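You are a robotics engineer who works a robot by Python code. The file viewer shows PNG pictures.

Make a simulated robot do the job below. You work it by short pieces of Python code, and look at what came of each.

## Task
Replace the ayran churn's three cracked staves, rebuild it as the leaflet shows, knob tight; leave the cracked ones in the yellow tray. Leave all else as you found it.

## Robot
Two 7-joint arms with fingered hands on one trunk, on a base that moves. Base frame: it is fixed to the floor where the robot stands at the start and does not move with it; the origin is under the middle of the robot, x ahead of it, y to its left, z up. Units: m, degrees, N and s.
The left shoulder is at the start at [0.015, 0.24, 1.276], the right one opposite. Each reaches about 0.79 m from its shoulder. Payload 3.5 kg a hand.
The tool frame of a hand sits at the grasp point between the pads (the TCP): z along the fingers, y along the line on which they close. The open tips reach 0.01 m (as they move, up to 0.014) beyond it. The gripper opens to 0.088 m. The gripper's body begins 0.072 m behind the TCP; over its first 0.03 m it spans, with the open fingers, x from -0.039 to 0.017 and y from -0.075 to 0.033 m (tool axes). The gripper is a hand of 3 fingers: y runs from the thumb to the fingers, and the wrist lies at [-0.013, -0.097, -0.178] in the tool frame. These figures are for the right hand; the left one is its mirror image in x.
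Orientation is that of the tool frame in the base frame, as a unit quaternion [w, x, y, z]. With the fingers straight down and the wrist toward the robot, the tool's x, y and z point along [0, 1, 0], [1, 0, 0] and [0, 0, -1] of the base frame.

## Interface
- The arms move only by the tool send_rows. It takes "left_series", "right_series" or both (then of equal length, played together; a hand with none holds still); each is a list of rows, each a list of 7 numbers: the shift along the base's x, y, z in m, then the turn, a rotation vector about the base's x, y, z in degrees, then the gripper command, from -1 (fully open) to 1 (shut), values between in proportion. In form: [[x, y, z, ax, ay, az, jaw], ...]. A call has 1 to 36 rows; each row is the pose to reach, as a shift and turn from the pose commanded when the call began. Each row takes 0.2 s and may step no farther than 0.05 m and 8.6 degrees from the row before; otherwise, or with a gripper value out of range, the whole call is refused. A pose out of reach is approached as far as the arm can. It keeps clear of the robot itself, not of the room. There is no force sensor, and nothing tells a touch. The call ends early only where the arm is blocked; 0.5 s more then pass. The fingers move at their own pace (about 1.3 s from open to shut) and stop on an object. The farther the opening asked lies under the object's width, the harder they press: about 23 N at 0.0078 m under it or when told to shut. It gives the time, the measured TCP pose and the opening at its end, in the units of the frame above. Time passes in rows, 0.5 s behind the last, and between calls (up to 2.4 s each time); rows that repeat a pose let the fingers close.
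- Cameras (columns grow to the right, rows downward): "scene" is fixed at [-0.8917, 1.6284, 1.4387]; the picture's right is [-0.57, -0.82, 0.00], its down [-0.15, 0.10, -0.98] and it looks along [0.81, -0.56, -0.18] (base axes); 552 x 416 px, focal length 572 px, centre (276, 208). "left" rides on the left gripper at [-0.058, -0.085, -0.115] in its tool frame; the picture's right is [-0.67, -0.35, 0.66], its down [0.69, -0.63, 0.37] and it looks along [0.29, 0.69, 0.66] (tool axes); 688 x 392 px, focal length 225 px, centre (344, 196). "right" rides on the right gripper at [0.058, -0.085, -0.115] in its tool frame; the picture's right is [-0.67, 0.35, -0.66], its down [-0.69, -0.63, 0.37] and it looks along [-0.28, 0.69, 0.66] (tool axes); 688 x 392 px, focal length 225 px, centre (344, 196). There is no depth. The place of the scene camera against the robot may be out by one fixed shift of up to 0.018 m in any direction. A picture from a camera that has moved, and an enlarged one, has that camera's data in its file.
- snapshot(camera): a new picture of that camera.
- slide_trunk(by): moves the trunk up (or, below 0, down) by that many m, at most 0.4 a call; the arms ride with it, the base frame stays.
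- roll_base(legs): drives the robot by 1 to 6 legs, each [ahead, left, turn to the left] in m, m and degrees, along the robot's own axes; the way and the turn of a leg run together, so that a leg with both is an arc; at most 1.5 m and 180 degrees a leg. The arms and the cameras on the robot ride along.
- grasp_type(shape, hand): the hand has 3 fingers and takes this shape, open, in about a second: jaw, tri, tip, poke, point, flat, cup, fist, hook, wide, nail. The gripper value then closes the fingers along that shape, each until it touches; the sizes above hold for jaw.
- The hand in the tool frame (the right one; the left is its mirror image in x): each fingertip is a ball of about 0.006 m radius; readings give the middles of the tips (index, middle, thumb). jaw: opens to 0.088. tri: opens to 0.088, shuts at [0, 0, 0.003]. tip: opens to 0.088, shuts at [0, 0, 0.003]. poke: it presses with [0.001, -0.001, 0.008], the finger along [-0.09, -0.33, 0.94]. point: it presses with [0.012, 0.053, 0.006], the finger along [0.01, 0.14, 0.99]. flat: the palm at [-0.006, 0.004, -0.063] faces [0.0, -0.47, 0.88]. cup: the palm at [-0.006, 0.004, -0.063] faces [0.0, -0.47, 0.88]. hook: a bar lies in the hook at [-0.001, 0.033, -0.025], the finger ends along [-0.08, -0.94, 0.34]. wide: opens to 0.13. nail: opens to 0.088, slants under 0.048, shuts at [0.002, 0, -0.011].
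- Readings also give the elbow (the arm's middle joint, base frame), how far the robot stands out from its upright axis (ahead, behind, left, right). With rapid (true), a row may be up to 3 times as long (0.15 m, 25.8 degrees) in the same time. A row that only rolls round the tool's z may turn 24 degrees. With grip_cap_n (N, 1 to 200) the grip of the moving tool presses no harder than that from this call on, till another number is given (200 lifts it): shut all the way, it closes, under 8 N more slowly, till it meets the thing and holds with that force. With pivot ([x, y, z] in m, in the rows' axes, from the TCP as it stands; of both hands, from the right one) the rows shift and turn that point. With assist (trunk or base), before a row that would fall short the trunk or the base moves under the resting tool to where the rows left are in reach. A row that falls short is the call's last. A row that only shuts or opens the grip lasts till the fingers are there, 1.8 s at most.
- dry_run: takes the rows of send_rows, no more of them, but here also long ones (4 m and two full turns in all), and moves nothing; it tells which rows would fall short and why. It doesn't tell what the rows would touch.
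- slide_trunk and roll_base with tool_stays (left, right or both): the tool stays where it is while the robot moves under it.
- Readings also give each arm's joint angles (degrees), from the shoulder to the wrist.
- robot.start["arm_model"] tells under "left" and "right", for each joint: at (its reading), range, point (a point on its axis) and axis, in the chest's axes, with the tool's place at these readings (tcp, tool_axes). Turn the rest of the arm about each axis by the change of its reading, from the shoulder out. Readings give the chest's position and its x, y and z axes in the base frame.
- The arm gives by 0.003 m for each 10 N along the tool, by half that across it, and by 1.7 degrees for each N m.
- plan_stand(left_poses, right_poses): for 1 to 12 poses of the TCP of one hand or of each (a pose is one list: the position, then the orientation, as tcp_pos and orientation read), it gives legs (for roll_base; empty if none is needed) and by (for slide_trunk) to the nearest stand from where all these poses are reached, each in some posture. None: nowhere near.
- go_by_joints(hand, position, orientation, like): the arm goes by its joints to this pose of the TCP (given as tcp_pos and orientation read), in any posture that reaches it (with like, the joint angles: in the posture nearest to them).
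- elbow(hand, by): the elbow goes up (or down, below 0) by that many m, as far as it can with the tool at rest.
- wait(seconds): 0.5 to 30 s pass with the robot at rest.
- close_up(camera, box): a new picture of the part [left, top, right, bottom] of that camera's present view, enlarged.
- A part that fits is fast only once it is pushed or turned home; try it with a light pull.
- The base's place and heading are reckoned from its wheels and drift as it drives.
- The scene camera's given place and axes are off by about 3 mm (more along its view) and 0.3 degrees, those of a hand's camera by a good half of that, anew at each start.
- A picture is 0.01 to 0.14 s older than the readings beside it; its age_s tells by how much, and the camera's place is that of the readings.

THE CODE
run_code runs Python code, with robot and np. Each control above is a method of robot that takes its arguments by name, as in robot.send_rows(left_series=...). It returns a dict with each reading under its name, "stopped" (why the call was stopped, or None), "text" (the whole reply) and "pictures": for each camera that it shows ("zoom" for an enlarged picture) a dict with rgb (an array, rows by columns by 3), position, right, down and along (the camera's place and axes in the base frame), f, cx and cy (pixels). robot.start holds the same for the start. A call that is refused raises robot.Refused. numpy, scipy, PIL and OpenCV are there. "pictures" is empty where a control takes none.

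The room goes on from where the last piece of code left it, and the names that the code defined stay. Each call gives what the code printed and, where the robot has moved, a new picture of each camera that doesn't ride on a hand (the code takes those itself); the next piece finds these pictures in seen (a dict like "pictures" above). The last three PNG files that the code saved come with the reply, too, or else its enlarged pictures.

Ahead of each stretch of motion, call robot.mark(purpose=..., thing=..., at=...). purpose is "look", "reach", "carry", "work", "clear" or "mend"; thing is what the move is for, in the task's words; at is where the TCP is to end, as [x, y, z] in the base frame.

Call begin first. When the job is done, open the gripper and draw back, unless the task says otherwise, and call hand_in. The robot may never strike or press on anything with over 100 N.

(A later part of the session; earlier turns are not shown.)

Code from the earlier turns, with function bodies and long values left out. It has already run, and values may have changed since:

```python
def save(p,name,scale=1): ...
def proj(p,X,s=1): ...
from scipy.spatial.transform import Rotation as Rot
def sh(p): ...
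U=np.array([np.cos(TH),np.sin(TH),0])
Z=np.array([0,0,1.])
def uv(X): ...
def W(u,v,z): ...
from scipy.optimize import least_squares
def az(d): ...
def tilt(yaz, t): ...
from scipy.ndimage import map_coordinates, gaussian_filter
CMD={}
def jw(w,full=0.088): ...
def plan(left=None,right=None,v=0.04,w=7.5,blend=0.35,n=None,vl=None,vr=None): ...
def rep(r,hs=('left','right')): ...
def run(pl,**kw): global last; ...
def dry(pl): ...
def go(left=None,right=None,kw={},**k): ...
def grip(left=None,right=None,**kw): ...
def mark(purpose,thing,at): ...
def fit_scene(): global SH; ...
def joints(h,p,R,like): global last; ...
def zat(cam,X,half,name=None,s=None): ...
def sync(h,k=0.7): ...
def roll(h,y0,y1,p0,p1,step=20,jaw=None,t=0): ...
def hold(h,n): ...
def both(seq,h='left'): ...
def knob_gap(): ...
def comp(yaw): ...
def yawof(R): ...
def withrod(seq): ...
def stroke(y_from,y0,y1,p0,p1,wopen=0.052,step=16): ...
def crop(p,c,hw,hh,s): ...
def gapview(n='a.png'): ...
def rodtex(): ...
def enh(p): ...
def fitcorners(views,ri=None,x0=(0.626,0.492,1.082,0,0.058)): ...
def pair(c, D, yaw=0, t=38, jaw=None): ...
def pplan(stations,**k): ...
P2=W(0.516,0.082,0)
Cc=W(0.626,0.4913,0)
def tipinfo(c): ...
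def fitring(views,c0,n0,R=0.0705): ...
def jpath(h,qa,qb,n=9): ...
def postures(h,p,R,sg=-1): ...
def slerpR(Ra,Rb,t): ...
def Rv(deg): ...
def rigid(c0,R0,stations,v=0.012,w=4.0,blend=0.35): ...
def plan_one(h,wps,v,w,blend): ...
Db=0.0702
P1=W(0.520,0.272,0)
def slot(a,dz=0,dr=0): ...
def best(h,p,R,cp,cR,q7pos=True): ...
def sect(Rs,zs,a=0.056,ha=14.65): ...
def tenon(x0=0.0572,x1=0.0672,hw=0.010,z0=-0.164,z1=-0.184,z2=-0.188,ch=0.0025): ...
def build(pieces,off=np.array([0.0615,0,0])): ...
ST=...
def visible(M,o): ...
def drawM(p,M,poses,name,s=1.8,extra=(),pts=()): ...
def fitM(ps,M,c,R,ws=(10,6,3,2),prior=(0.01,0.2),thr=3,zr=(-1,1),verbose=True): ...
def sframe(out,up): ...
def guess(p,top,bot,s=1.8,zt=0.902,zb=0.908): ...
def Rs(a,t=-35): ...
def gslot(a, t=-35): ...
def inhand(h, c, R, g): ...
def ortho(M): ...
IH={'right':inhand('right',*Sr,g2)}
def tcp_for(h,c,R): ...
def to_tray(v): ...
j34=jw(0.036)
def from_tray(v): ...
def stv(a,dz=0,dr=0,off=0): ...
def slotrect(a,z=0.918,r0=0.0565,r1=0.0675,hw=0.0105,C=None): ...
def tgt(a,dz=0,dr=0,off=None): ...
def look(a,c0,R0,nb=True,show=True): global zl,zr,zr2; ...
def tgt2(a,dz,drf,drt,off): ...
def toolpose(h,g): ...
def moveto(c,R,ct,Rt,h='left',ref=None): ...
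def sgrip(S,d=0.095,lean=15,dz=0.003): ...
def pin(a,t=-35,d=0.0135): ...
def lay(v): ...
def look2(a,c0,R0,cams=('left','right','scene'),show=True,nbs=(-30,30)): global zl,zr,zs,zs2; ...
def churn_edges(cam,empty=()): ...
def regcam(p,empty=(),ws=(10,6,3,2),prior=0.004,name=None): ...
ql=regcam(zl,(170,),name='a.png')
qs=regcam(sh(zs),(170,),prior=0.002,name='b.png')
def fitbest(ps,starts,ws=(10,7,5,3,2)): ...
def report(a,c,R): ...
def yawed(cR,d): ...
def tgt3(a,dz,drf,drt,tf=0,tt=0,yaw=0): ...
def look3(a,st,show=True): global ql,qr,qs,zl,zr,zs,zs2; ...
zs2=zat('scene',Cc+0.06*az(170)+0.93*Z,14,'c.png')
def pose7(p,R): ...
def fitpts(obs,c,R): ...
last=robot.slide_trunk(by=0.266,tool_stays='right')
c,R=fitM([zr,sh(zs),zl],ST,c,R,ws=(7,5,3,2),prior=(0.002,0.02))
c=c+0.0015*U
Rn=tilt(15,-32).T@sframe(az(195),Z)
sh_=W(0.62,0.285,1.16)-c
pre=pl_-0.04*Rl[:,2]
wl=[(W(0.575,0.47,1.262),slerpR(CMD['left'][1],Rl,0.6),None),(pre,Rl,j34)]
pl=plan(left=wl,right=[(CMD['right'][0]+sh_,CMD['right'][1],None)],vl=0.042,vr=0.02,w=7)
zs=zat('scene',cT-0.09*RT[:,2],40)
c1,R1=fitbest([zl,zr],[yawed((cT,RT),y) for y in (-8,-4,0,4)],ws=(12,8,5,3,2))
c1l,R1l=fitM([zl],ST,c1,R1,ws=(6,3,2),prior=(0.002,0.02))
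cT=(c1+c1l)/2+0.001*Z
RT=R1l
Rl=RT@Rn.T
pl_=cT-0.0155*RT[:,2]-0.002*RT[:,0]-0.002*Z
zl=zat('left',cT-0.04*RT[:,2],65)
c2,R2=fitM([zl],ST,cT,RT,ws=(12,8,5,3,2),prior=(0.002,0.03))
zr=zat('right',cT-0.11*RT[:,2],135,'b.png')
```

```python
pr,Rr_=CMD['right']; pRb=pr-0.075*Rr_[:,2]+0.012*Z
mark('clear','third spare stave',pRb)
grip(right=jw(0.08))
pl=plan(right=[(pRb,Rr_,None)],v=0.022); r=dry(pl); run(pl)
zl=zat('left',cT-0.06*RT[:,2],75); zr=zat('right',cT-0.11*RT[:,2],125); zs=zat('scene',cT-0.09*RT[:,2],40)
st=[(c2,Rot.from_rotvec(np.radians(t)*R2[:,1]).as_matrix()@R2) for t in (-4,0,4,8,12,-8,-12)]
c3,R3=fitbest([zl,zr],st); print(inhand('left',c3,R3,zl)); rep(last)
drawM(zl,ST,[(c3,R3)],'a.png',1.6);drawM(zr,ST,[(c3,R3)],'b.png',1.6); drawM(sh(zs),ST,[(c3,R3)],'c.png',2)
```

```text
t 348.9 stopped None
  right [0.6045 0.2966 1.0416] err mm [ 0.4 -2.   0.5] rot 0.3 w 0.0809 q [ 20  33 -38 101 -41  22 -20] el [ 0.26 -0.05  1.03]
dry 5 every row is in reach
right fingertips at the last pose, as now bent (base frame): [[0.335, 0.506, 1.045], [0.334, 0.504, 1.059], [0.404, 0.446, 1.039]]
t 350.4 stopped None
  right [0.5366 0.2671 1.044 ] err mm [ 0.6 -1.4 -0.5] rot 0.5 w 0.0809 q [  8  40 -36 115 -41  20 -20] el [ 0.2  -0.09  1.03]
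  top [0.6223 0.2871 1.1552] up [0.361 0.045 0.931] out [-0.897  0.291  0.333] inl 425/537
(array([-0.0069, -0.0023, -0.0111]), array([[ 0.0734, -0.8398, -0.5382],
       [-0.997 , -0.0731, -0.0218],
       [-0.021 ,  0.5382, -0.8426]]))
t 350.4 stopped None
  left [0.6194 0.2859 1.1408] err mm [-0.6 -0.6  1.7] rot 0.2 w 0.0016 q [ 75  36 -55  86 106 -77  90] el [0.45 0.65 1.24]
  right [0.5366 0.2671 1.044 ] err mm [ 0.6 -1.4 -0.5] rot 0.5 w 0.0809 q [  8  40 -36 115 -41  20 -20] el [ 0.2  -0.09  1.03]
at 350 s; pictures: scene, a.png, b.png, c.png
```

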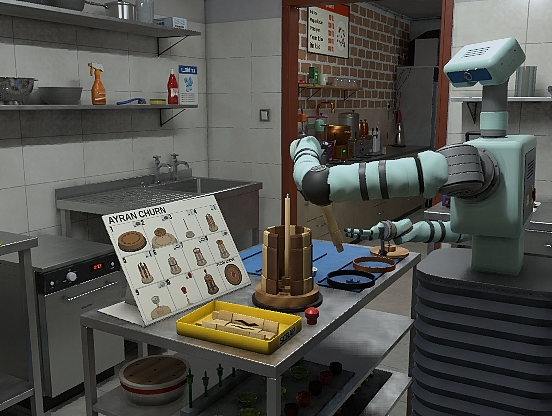

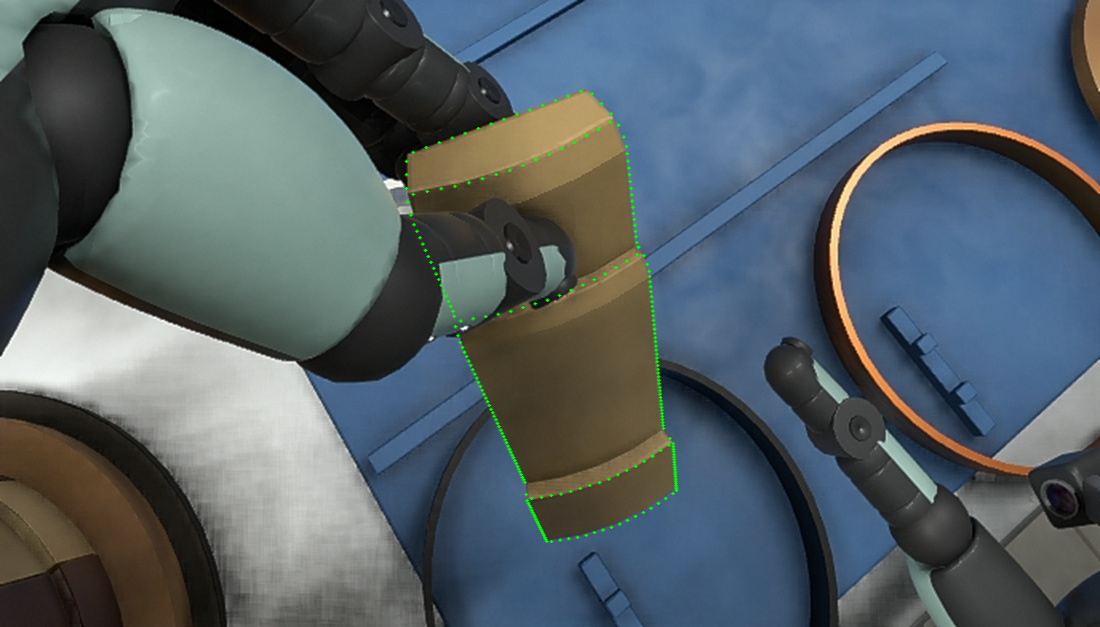

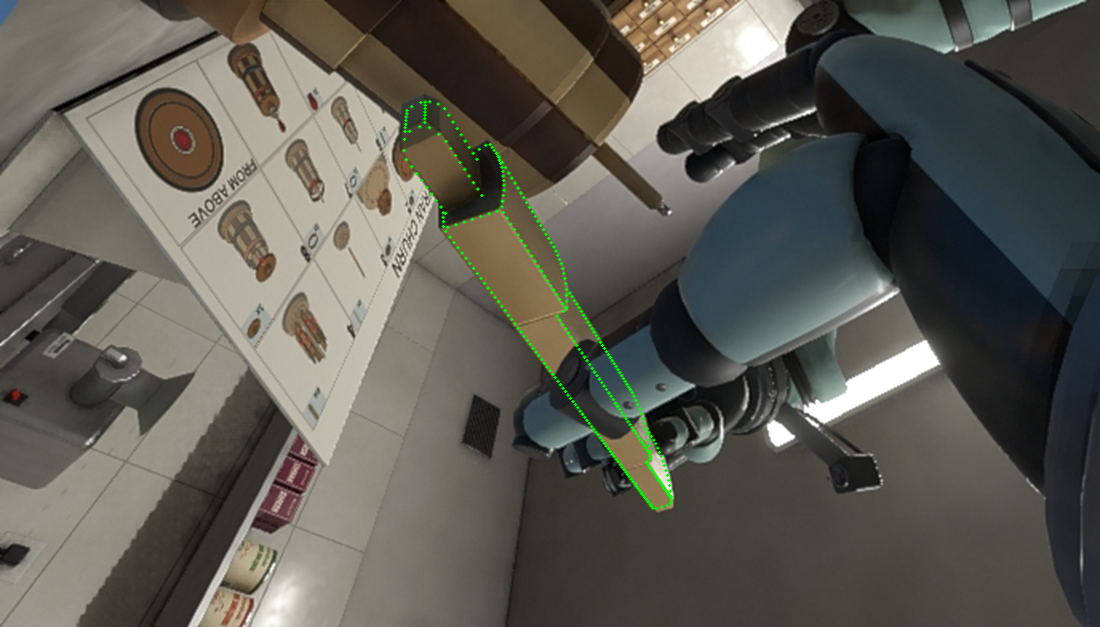

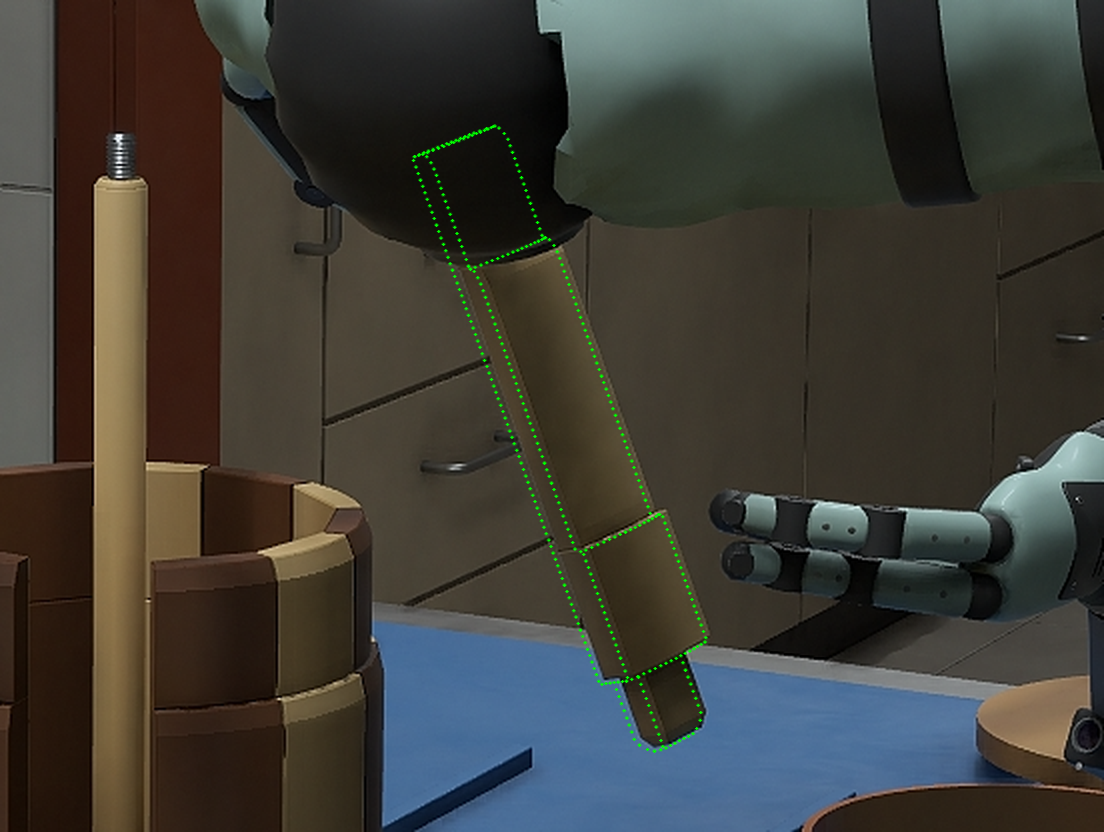

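```python
upi=np.array([-0.538,0.03,-0.842]); outi=np.array([0.02,-0.999,-0.045])
IH['left']=(np.array([-0.007,-0.001,-0.011]),sframe(outi,upi))
def at(u,v,ztop,a): return tcp_for('left',W(u,v,ztop),sframe(az(a),Z))+(None,)
pt,Rt=stv(110,0.036,0.028)
wl=[at(0.595,0.335,1.155,172),at(0.545,0.395,1.145,168),at(0.512,0.47,1.138,156),at(0.520,0.555,1.135,136),at(0.565,0.597,1.127,116),(pt,Rt,None)]
pl=plan(left=wl,v=0.026,w=6); r=dry(pl)
mark('carry','third spare stave to the empty slot',pt)
run(pl)
c4,R4=look3(110,[tgt3(110,0.036,f,0.028,tf,0,y) for f in (0.018,0.028,0.038) for tf in (-0.006,0,0.006) for y in (-4,3)])
```

```text
dry 20 every row is in reach
left fingertips at the last pose, as now bent (base frame): [[0.286, 0.768, 1.108], [0.295, 0.776, 1.102], [0.277, 0.783, 1.106]]
t 354.8 stopped None
  left [0.5958 0.5744 1.1082] err mm [-0.1  0.3  1.9] rot 0.6 w 0.0011 q [  60   59  -46   70  160 -107   -2] el [0.38 0.78 1.23]
  reg left [ 3.4  2.2 -0.7] inl 76/102
  reg scene [-1.7  1.8 -0. ] inl 139/190
  top [0.5916 0.5728 1.1221] up [ 0.018 -0.057  0.998] out [-0.404  0.913  0.06 ] inl 475/526
  tenon (rad,tan,z) mm [38.2  3.9 39.1]  top [26.8  4.4 38.8] rot [-0.3 -3.4  3.8]
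  in hand up [-0.5443  0.0851 -0.8346] out [-0.0724 -0.996  -0.0543]
at 355 s; pictures: scene, a.png, b.png, c.png
```

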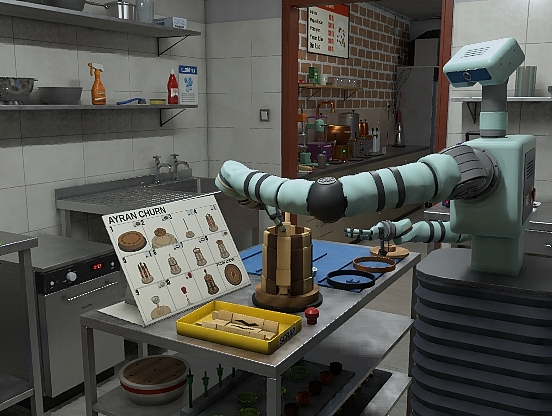

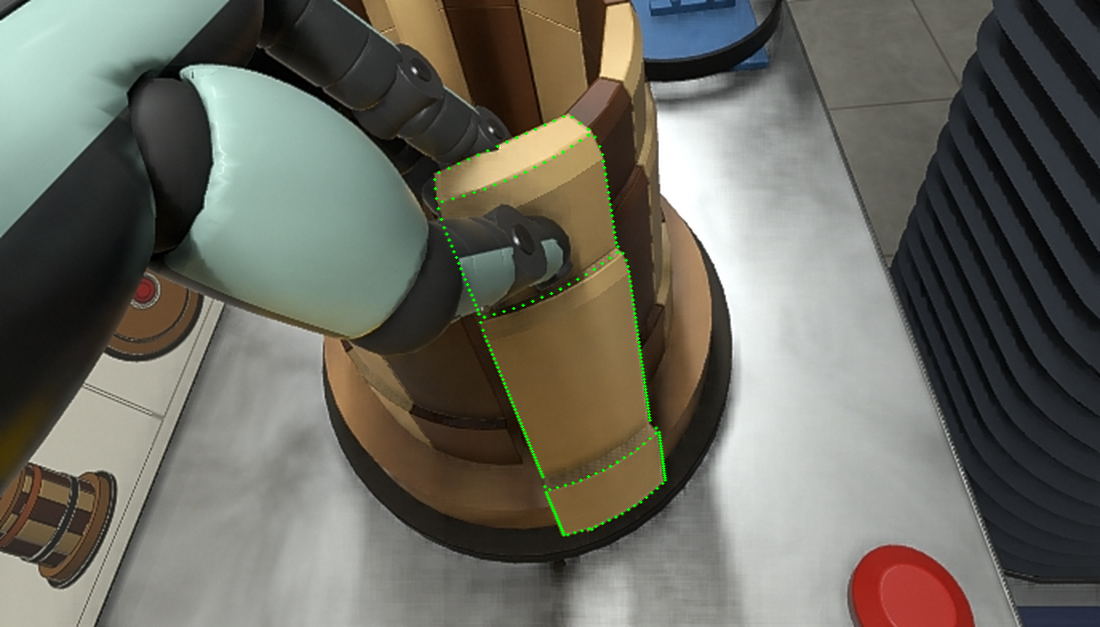

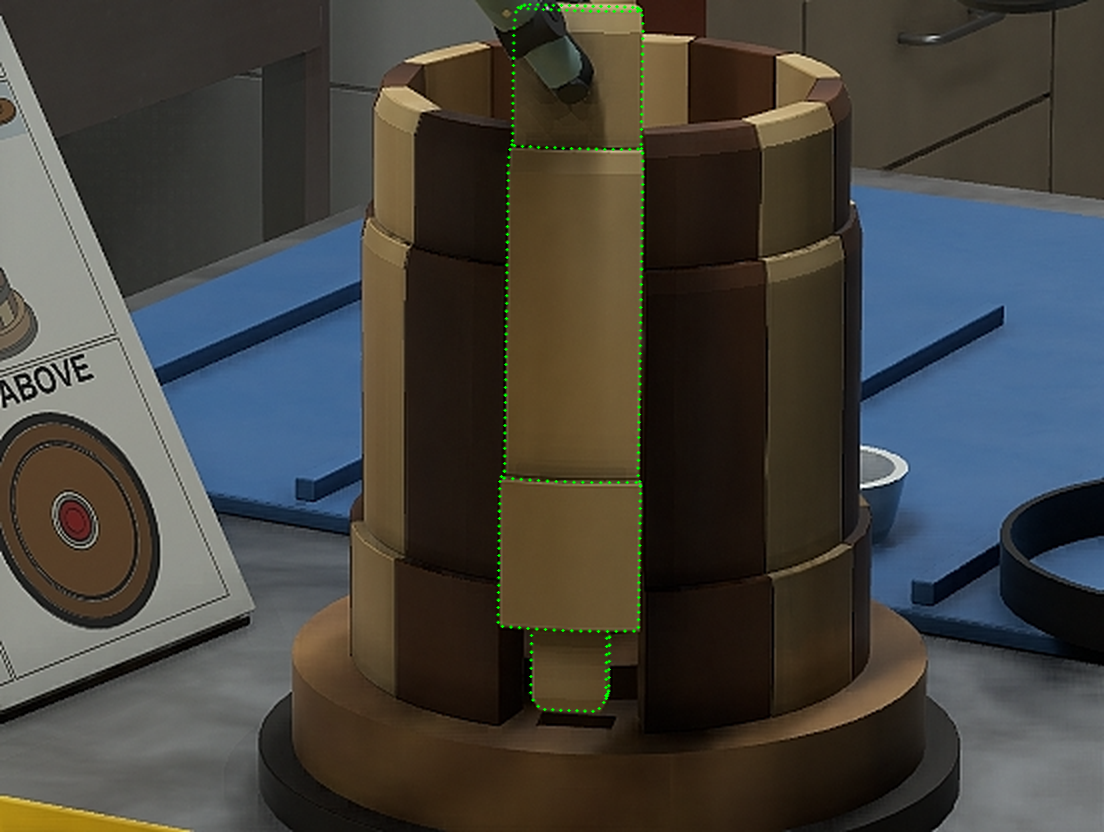

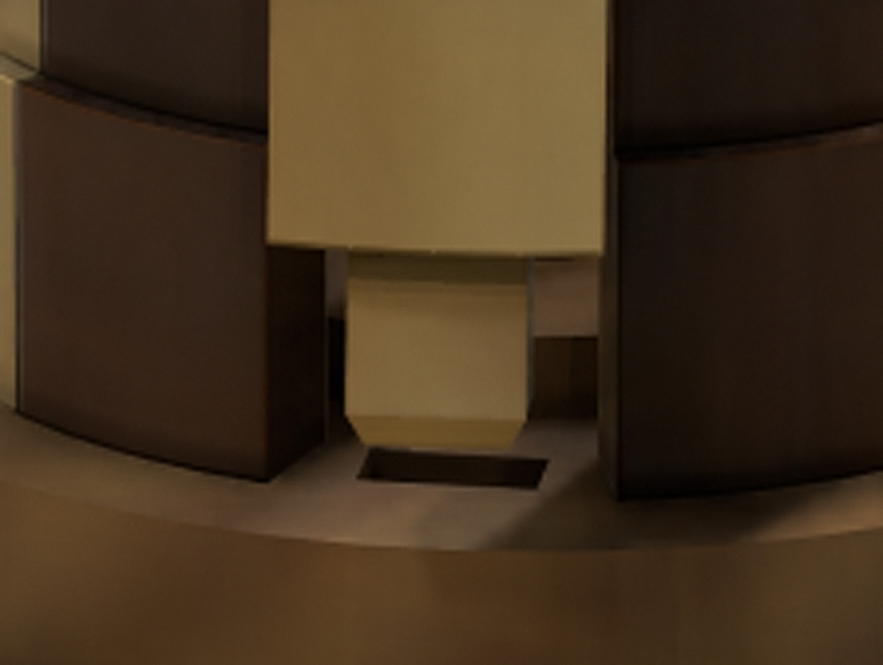

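```python
ref=CMD['left']
ct,Rt=tgt3(110,0.031,0.018,0.015,0,0,0)
p2,Rb=moveto(c4,R4,ct,Rt,ref=ref)
pl=plan(left=[(p2,Rb,None)],v=0.005,w=1.5); r=dry(pl)
mark('carry','third spare stave into the empty slot',p2)
run(pl)
c5,R5=look3(110,[tgt3(110,0.031,f,0.015,tf,0,y) for f in (0.012,0.018,0.024) for tf in (-0.004,0,0.004) for y in (-3,2)])
```

```text
dry 5 every row is in reach
left fingertips at the last pose, as now bent (base frame): [[0.298, 0.761, 1.1], [0.307, 0.769, 1.094], [0.29, 0.776, 1.099]]
t 356.8 stopped None
  left [0.6053 0.5646 1.0991] err mm [1.  1.1 0.6] rot 0.2 w 0.0006 q [  60   54  -42   65  160 -113   -3] el [0.39 0.76 1.21]
  reg left [ 3.2 -0.3 -3.3] inl 79/107
  reg scene [-3.8  5.9  1.6] inl 138/186
  top [0.6009 0.5641 1.1142] up [0.015 0.047 0.999] out [-0.19   0.981 -0.043] inl 505/615
  tenon (rad,tan,z) mm [ 8.2  4.3 31.1]  top [15.5 -1.3 30.9] rot [ 1.5  2.3 -9. ]
  in hand up [-0.5153  0.0327 -0.8564] out [ 0.0949 -0.9909 -0.0949]
at 357 s; pictures: scene, a.png, b.png, c.png
```

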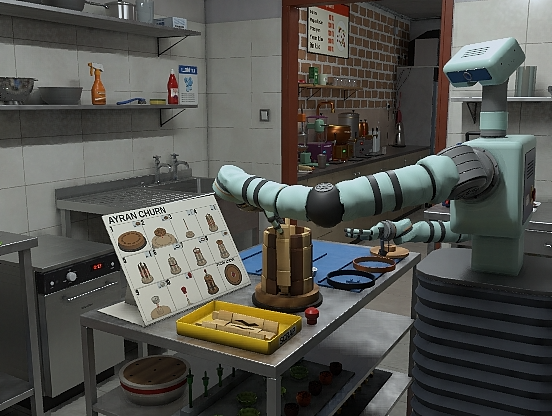

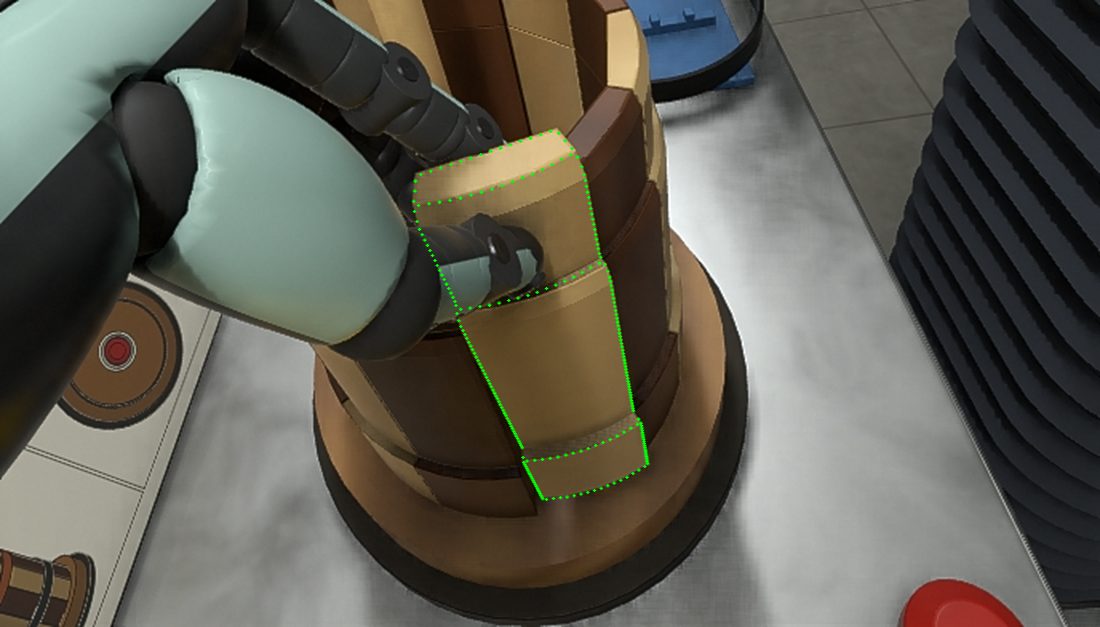

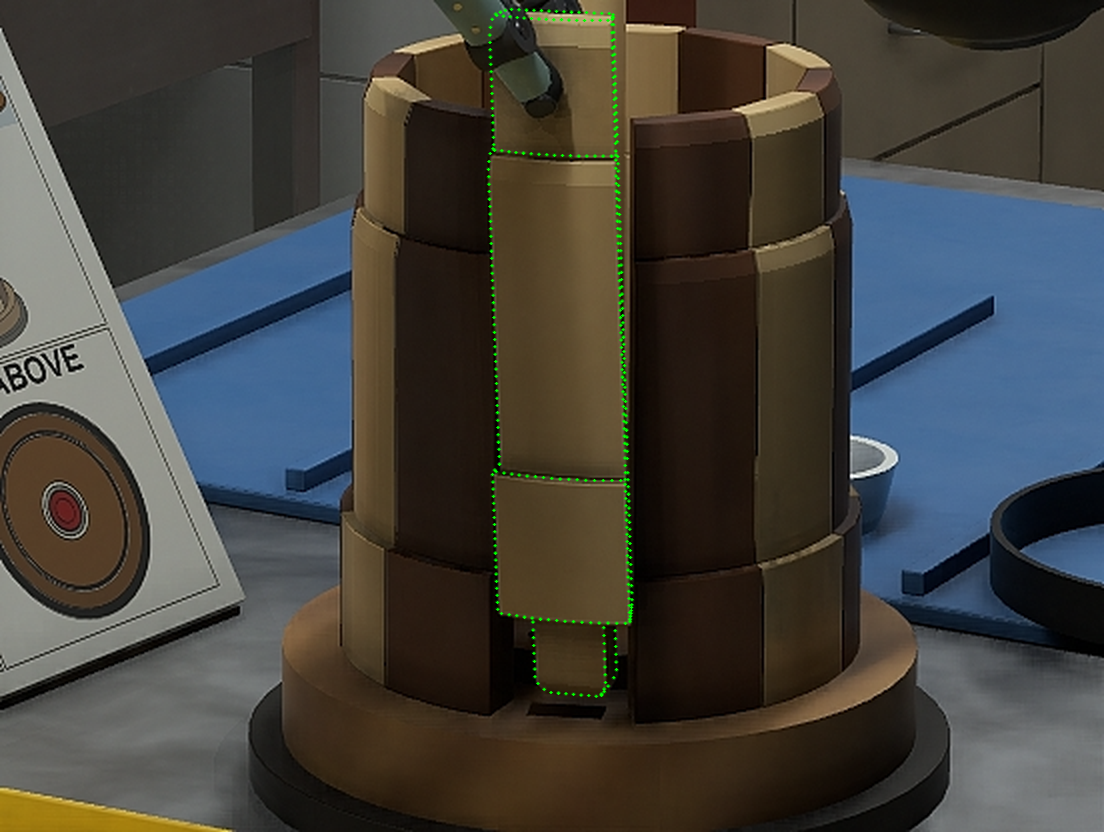

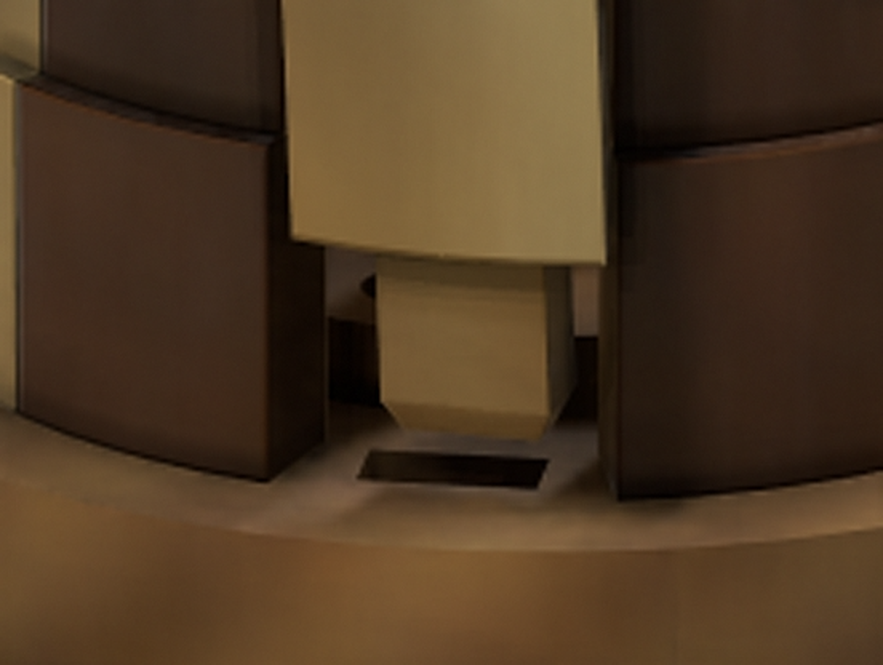

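```python
SOFF=W(-0.0017,0.0013,-0.0001)
def regcam2(p,empty=(),ws=(10,6,3,2),d0=None,prior=(0.004,0.004,0.0007)):
    P,T=churn_edges(p['position'],empty); im=gaussian_filter(p['rgb'].astype(float),(0.7,0.7,0)); d0=W(0.001,0.002,0.0005) if d0 is None else d0; d=d0.copy(); H,Wd=im.shape[:2]
    for w in ws:
        X=P+d; q=proj(p,X); t=proj(p,X+1e-4*T)-q; t/=np.linalg.norm(t,axis=1)[:,None]; n=np.c_[t[:,1],-t[:,0]]
        ss=np.arange(-w,w+.01,0.25); S=q[:,None]+ss[None,:,None]*n[:,None]
        prof=np.stack([map_coordinates(im[...,k],[S[...,1]-0.5,S[...,0]-0.5],order=1,mode='nearest') for k in range(3)],-1)
        g=np.linalg.norm(np.gradient(prof,0.25,axis=1),axis=2); i=(np.minimum(g,25+0.1*g)*(1-0.3*(ss/w)**2)).argmax(1)
        k=(g.max(1)>3)&(i>0)&(i<len(ss)-1)&(q[:,0]>3)&(q[:,0]<Wd-3)&(q[:,1]>3)&(q[:,1]<H-3)
        e=(q+ss[i][:,None]*n)[k]; f0=max(0.6,w/5)
        def f(x):
            r=((proj(p,P[k]+x)-e)*n[k]).sum(1); r=np.sign(r)*f0*np.sqrt(np.log1p((r/f0)**2))
            return np.r_[r,(x-d0)/np.array(prior)*2]
        s=least_squares(f,d,x_scale=1e-3); d=s.x
    q=dict(p); q['position']=p['position']-d
    print('  reg',p.get('cam'),(uv(d)*1000).round(1)); return q
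def shs(z): q=sh(z); q=dict(q); q['position']=q['position']-SOFF; return q
def look4(a,st,show=True):
    global zl,zs,zs2,ql,qs
    c0=st[0][0]
    zl=zat('left',c0-0.06*Z,95); zs=zat('scene',c0-0.10*Z,42); zs2=zat('scene',Cc+0.06*az(a)+0.93*Z,14)
    ql=regcam2(zl,(a,)); qs=shs(zs)
    c,R=fitbest([ql,qs],st,ws=(7,5,3,2)); report(a,c,R); print('  in hand up',inhand('left',c,R,ql)[1][:,2],'out',inhand('left',c,R,ql)[1][:,0])
    if show: drawM(ql,ST,[(c,R)],'a.png',1.6); drawM(qs,ST,[(c,R)],'b.png',2); save(zs2,'c.png',1.6)
    return c,R
c5,R5=look4(110,[(c5,R5)],show=False)
ref=CMD['left']
ct,Rt=tgt3(110,0.028,0.003,0.004,0.0,0,-3)
p2,Rb=moveto(c5,R5,ct,Rt,ref=ref)
pl=plan(left=[(p2,Rb,None)],v=0.004,w=1.5); r=dry(pl)
mark('carry','third spare stave into the empty slot',p2)
run(pl)
c6,R6=look4(110,[tgt3(110,0.028,f,0.004,tf,0,y) for f in (-0.001,0.004,0.010) for tf in (-0.002,0.002) for y in (-4,2)])
```

```text
reg left [3.  0.6 0.4]
  top [0.6007 0.5659 1.114 ] up [0.012 0.058 0.998] out [-0.188  0.981 -0.055] inl 536/618
  tenon (rad,tan,z) mm [ 7.8  4.3 31. ]  top [17.3 -1.7 30.7] rot [ 1.6  3.  -9.2]
  in hand up [-0.5144  0.0208 -0.8573] out [ 0.1032 -0.9909 -0.086 ]
dry 6 every row is in reach
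left fingertips at the last pose, as now bent (base frame): [[0.306, 0.751, 1.098], [0.318, 0.761, 1.089], [0.298, 0.767, 1.096]]
t 358.5 stopped None
  left [0.6075 0.5522 1.0975] err mm [-0.1  0.5  1.7] rot 0.1 w 0.0006 q [  58   55  -42   71  152 -104    0] el [0.38 0.76 1.22]
  reg left [1.7 1.5 0.5]
  top [0.6035 0.5518 1.112 ] up [ 0.    -0.003  1.   ] out [-0.308  0.951  0.003] inl 489/529
  tenon (rad,tan,z) mm [ 3.6  0.3 28.7]  top [ 3.1  0.4 28.7] rot [-0.  -0.2 -2.1]
  in hand up [-0.518   0.0285 -0.855 ] out [ 0.0855 -0.9927 -0.0849]
at 358 s; pictures: scene, a.png, b.png, c.png
```

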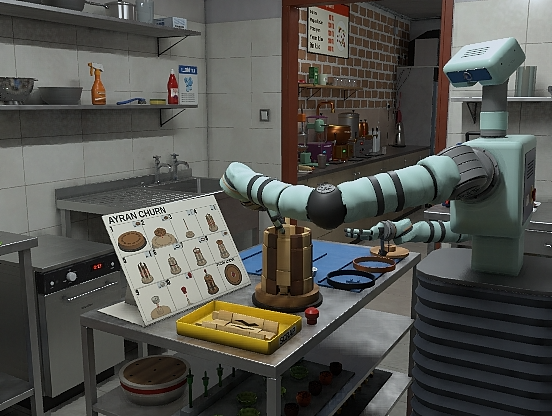

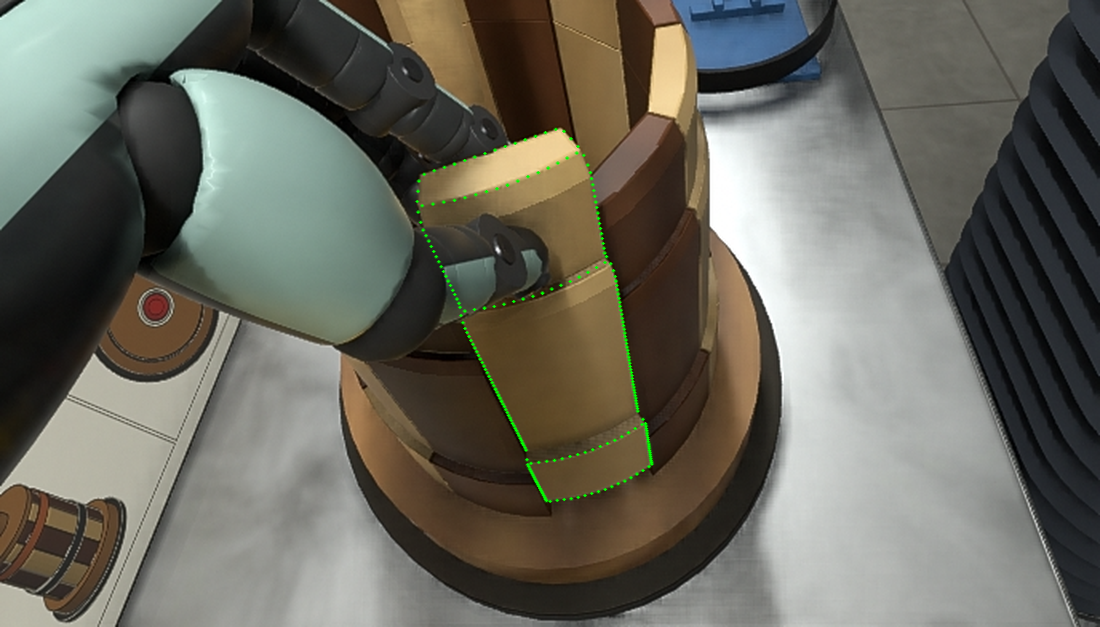

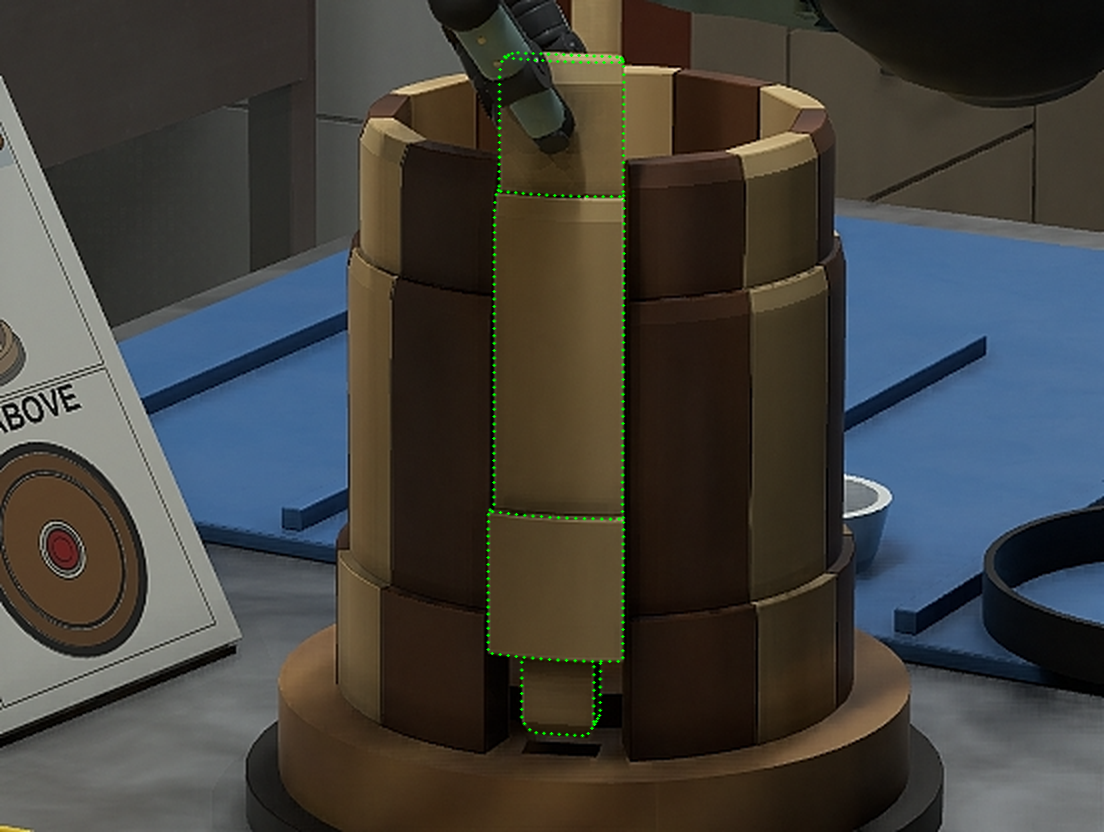

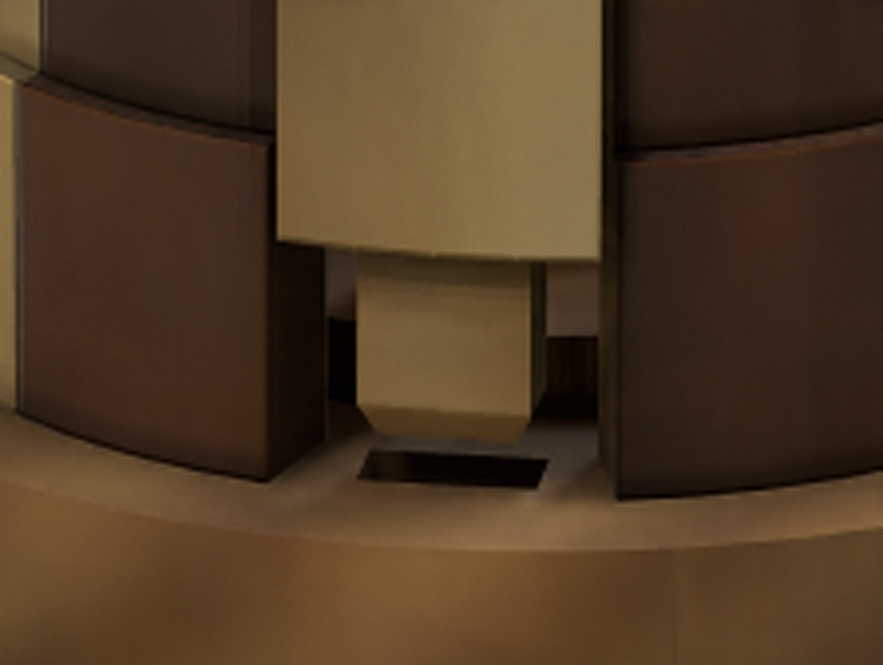

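```python
ref=CMD['left']
p1,Ra=moveto(c6,R6,*tgt3(110,0.0268,0.0006,0.0012,0.0002,0.0002,-1.0),ref=ref)
mark('carry','third spare stave into the empty slot',p1-0.008*Z)
run({'left':[((p1+ref[0])/2,slerpR(ref[1],Ra,0.5),1.0),(p1,Ra,1.0),(p1-0.002*Z,Ra,1.0),(p1-0.005*Z,Ra,1.0),(p1-0.008*Z,Ra,1.0)]})
c7,R7=look4(110,[tgt3(110,dz,f,0.001,0,0,0) for dz in (0.018,0.021,0.024) for f in (-0.002,0.001,0.004)])
```

```text
t 359.9 stopped None
  left [0.6085 0.5492 1.0884] err mm [-0.  -0.8  2.5] rot 0.4 w 0.0013 q [  57   55  -41   71  150 -102   -1] el [0.38 0.76 1.21]
  reg left [3.2 1.7 0.4]
  top [0.6038 0.551  1.1026] up [-0.006  0.008  1.   ] out [-0.318  0.948 -0.009] inl 474/526
  tenon (rad,tan,z) mm [ 0.4 -0.1 19.3]  top [ 2.2  0.4 19.3] rot [-0.2  0.5 -1.4]
  in hand up [-0.5184  0.0244 -0.8548] out [ 0.0913 -0.9923 -0.0836]
at 360 s; pictures: scene, a.png, b.png, c.png
```

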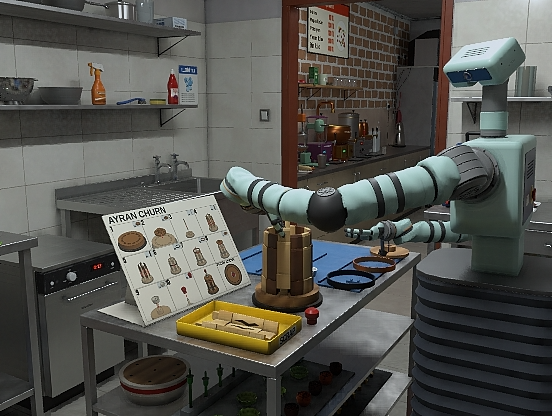

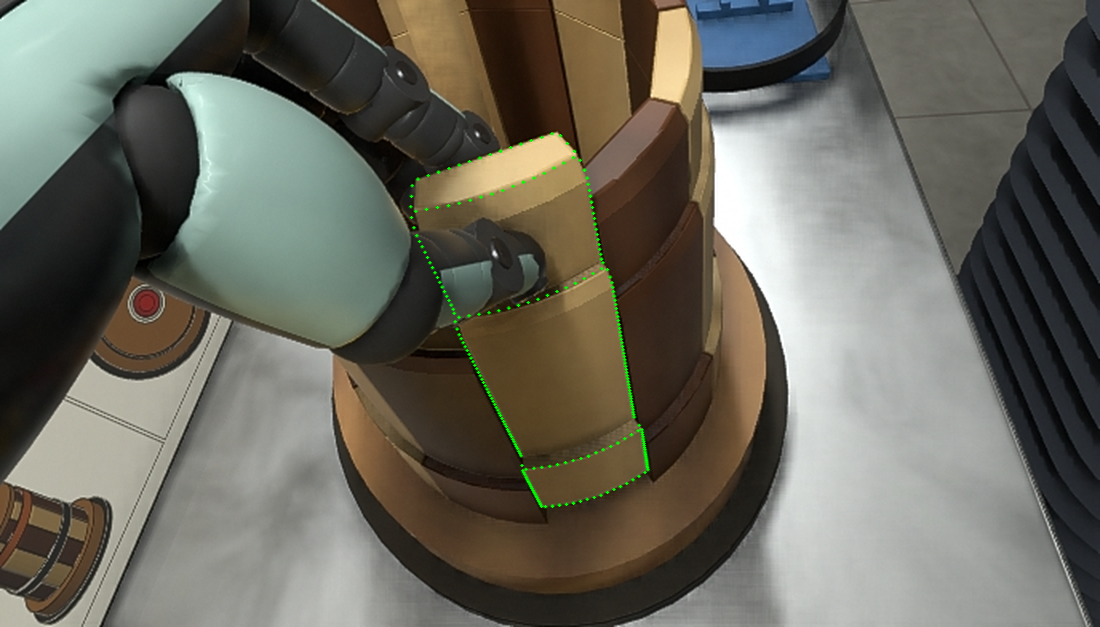

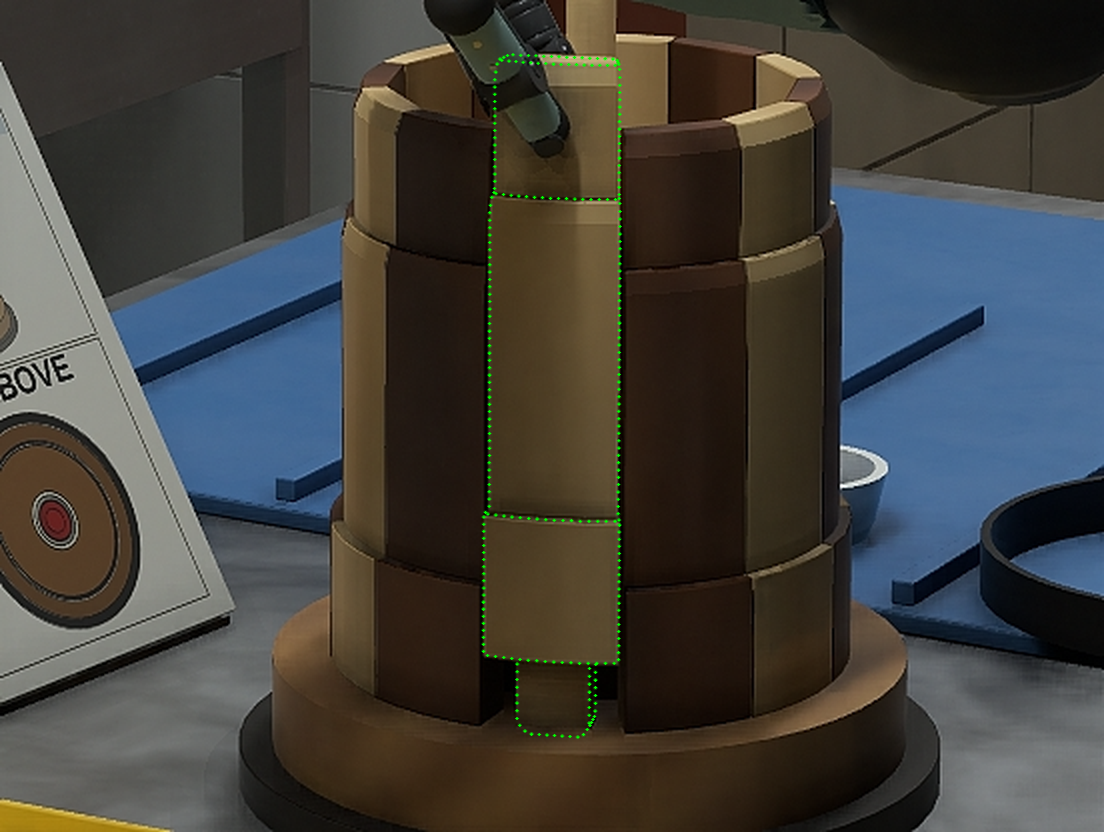

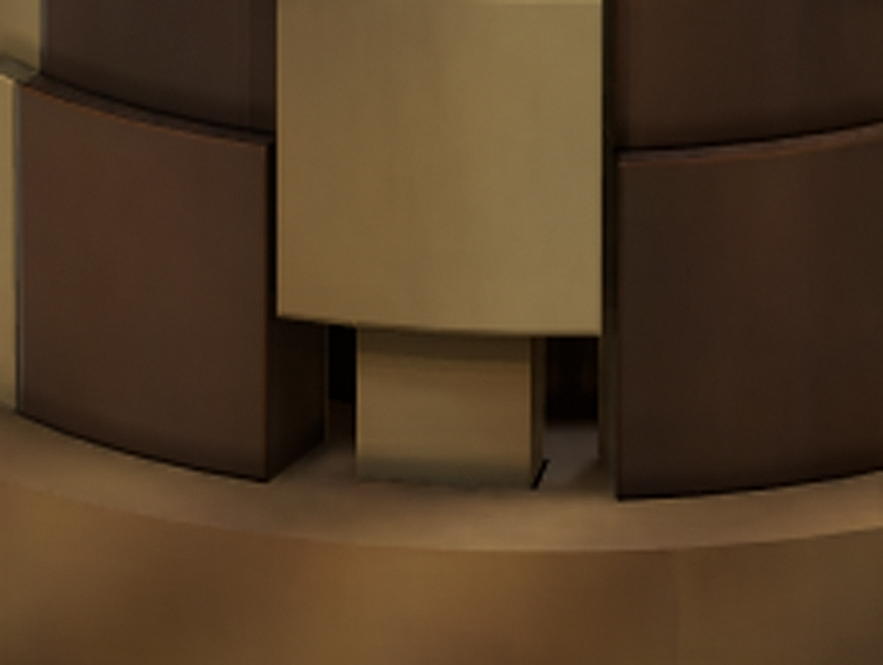

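```python
p0,R0h=CMD['left']
ph=p0-0.022*Z-0.0012*az(110)
mark('work','third spare stave pressed home',ph)
go(left=[(ph,R0h,None)],v=0.005)
zs2=zat('scene',Cc+0.06*az(110)+0.93*Z,14,'c.png')
zs=zat('scene',Cc+1.0*Z,42,'b.png')
zl=zat('left',Cc+1.03*Z,110,'a.png')
print(Db,uv(P1),uv(P2))
```

```text
t 361.3 stopped None
  left [0.608  0.549  1.0689] err mm [-1.   0.2  5. ] rot 0.3 w 0.0013 q [  55   53  -41   70  149 -101   -3] el [0.38 0.76 1.2 ]
0.0702 [0.52  0.272 0.   ] [0.516 0.082 0.   ]
at 361 s; pictures: scene, c.png, b.png, a.png
```

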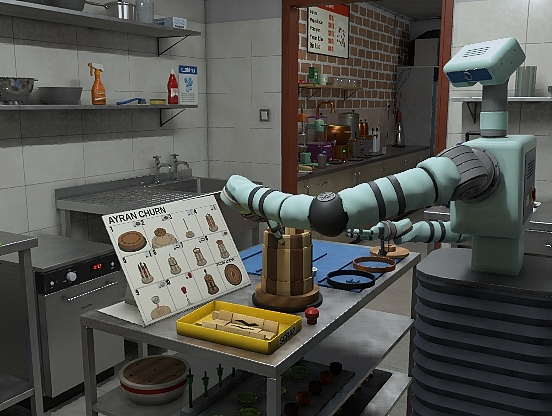

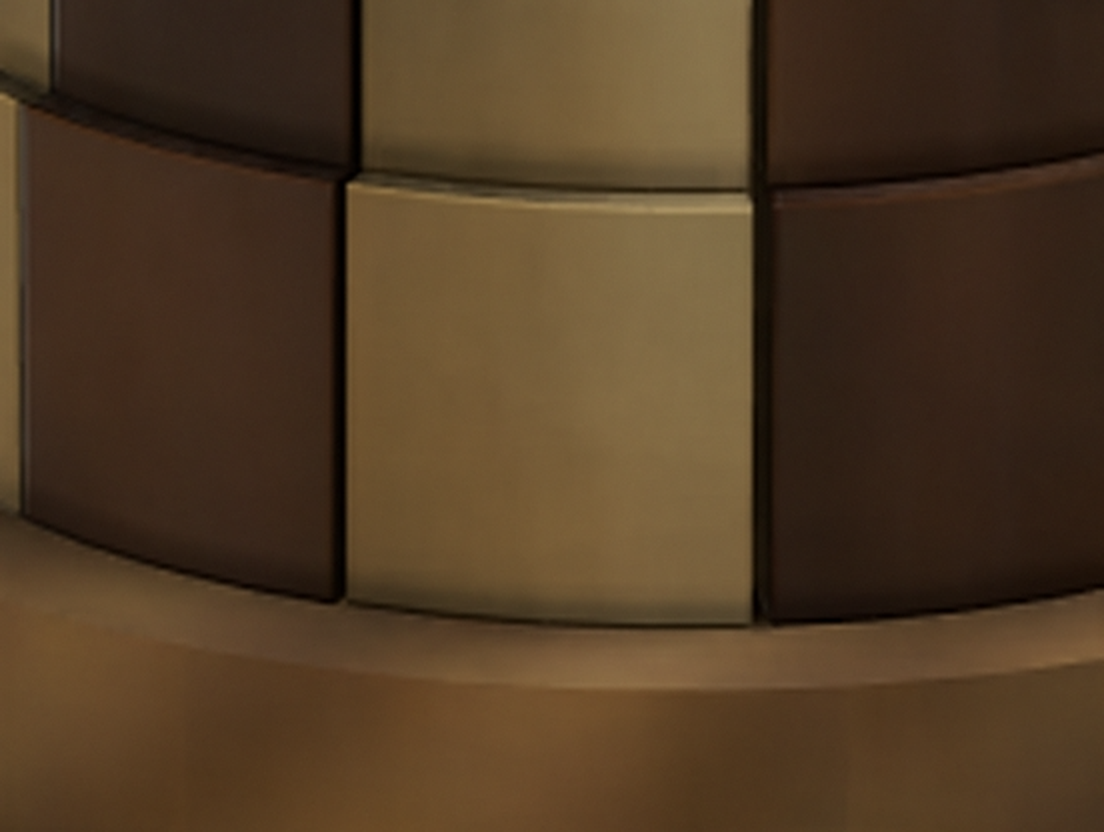

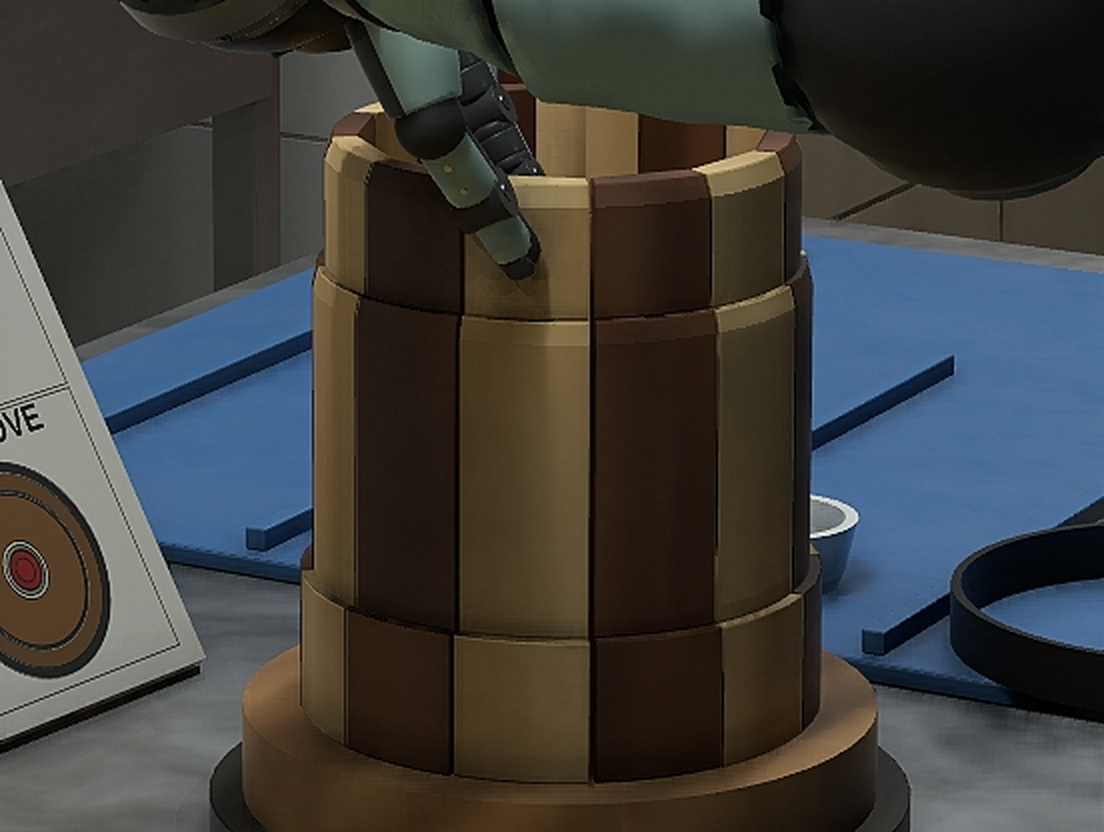

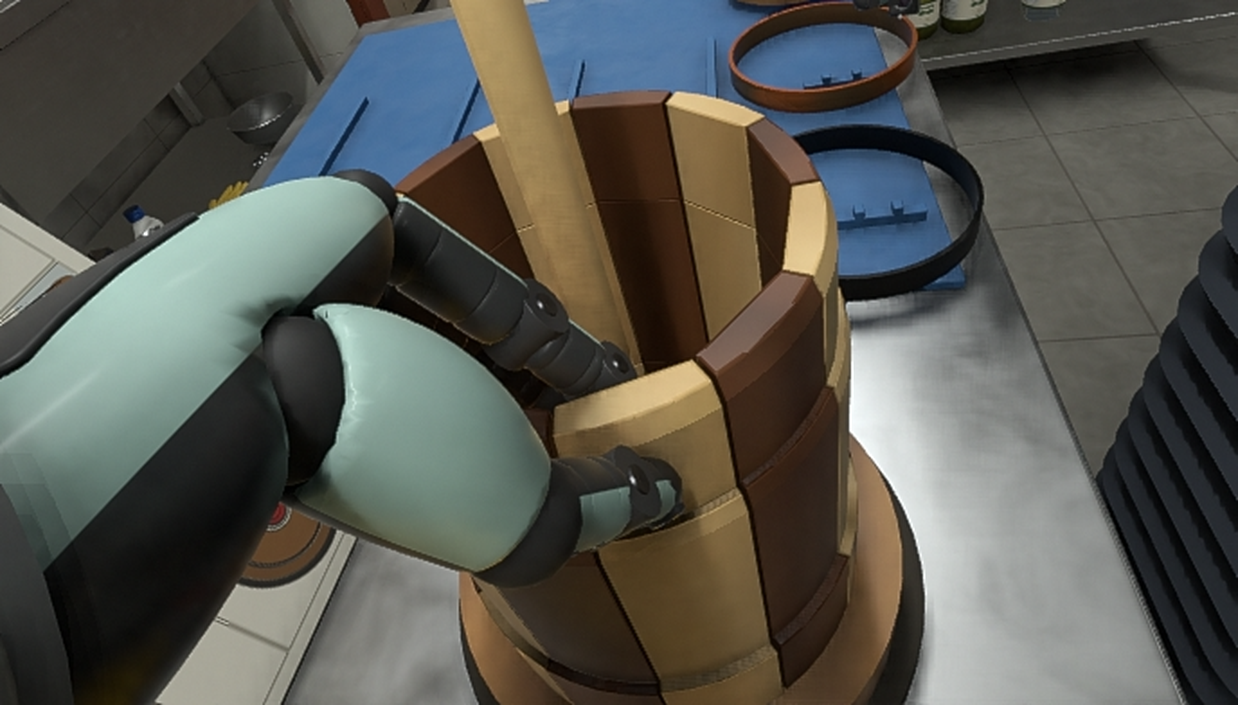

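```python
import linecache
ks=[k for k in linecache.cache if k.startswith('<')]
print(len(ks),ks[:5])
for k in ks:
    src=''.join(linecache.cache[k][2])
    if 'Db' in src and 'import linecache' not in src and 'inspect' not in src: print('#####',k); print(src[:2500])
```

```text
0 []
at 361 s; pictures: none, as the robot has not moved
```

```python
print(pair.__code__.co_filename)
ks=[k for k in linecache.cache if k[:5]==pair.__code__.co_filename[:5]]
print(len(ks))
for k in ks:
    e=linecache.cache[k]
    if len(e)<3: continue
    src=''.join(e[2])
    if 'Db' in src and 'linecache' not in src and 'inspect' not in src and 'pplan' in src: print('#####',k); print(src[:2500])
```

```text
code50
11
at 361 s; pictures: none, as the robot has not moved
```

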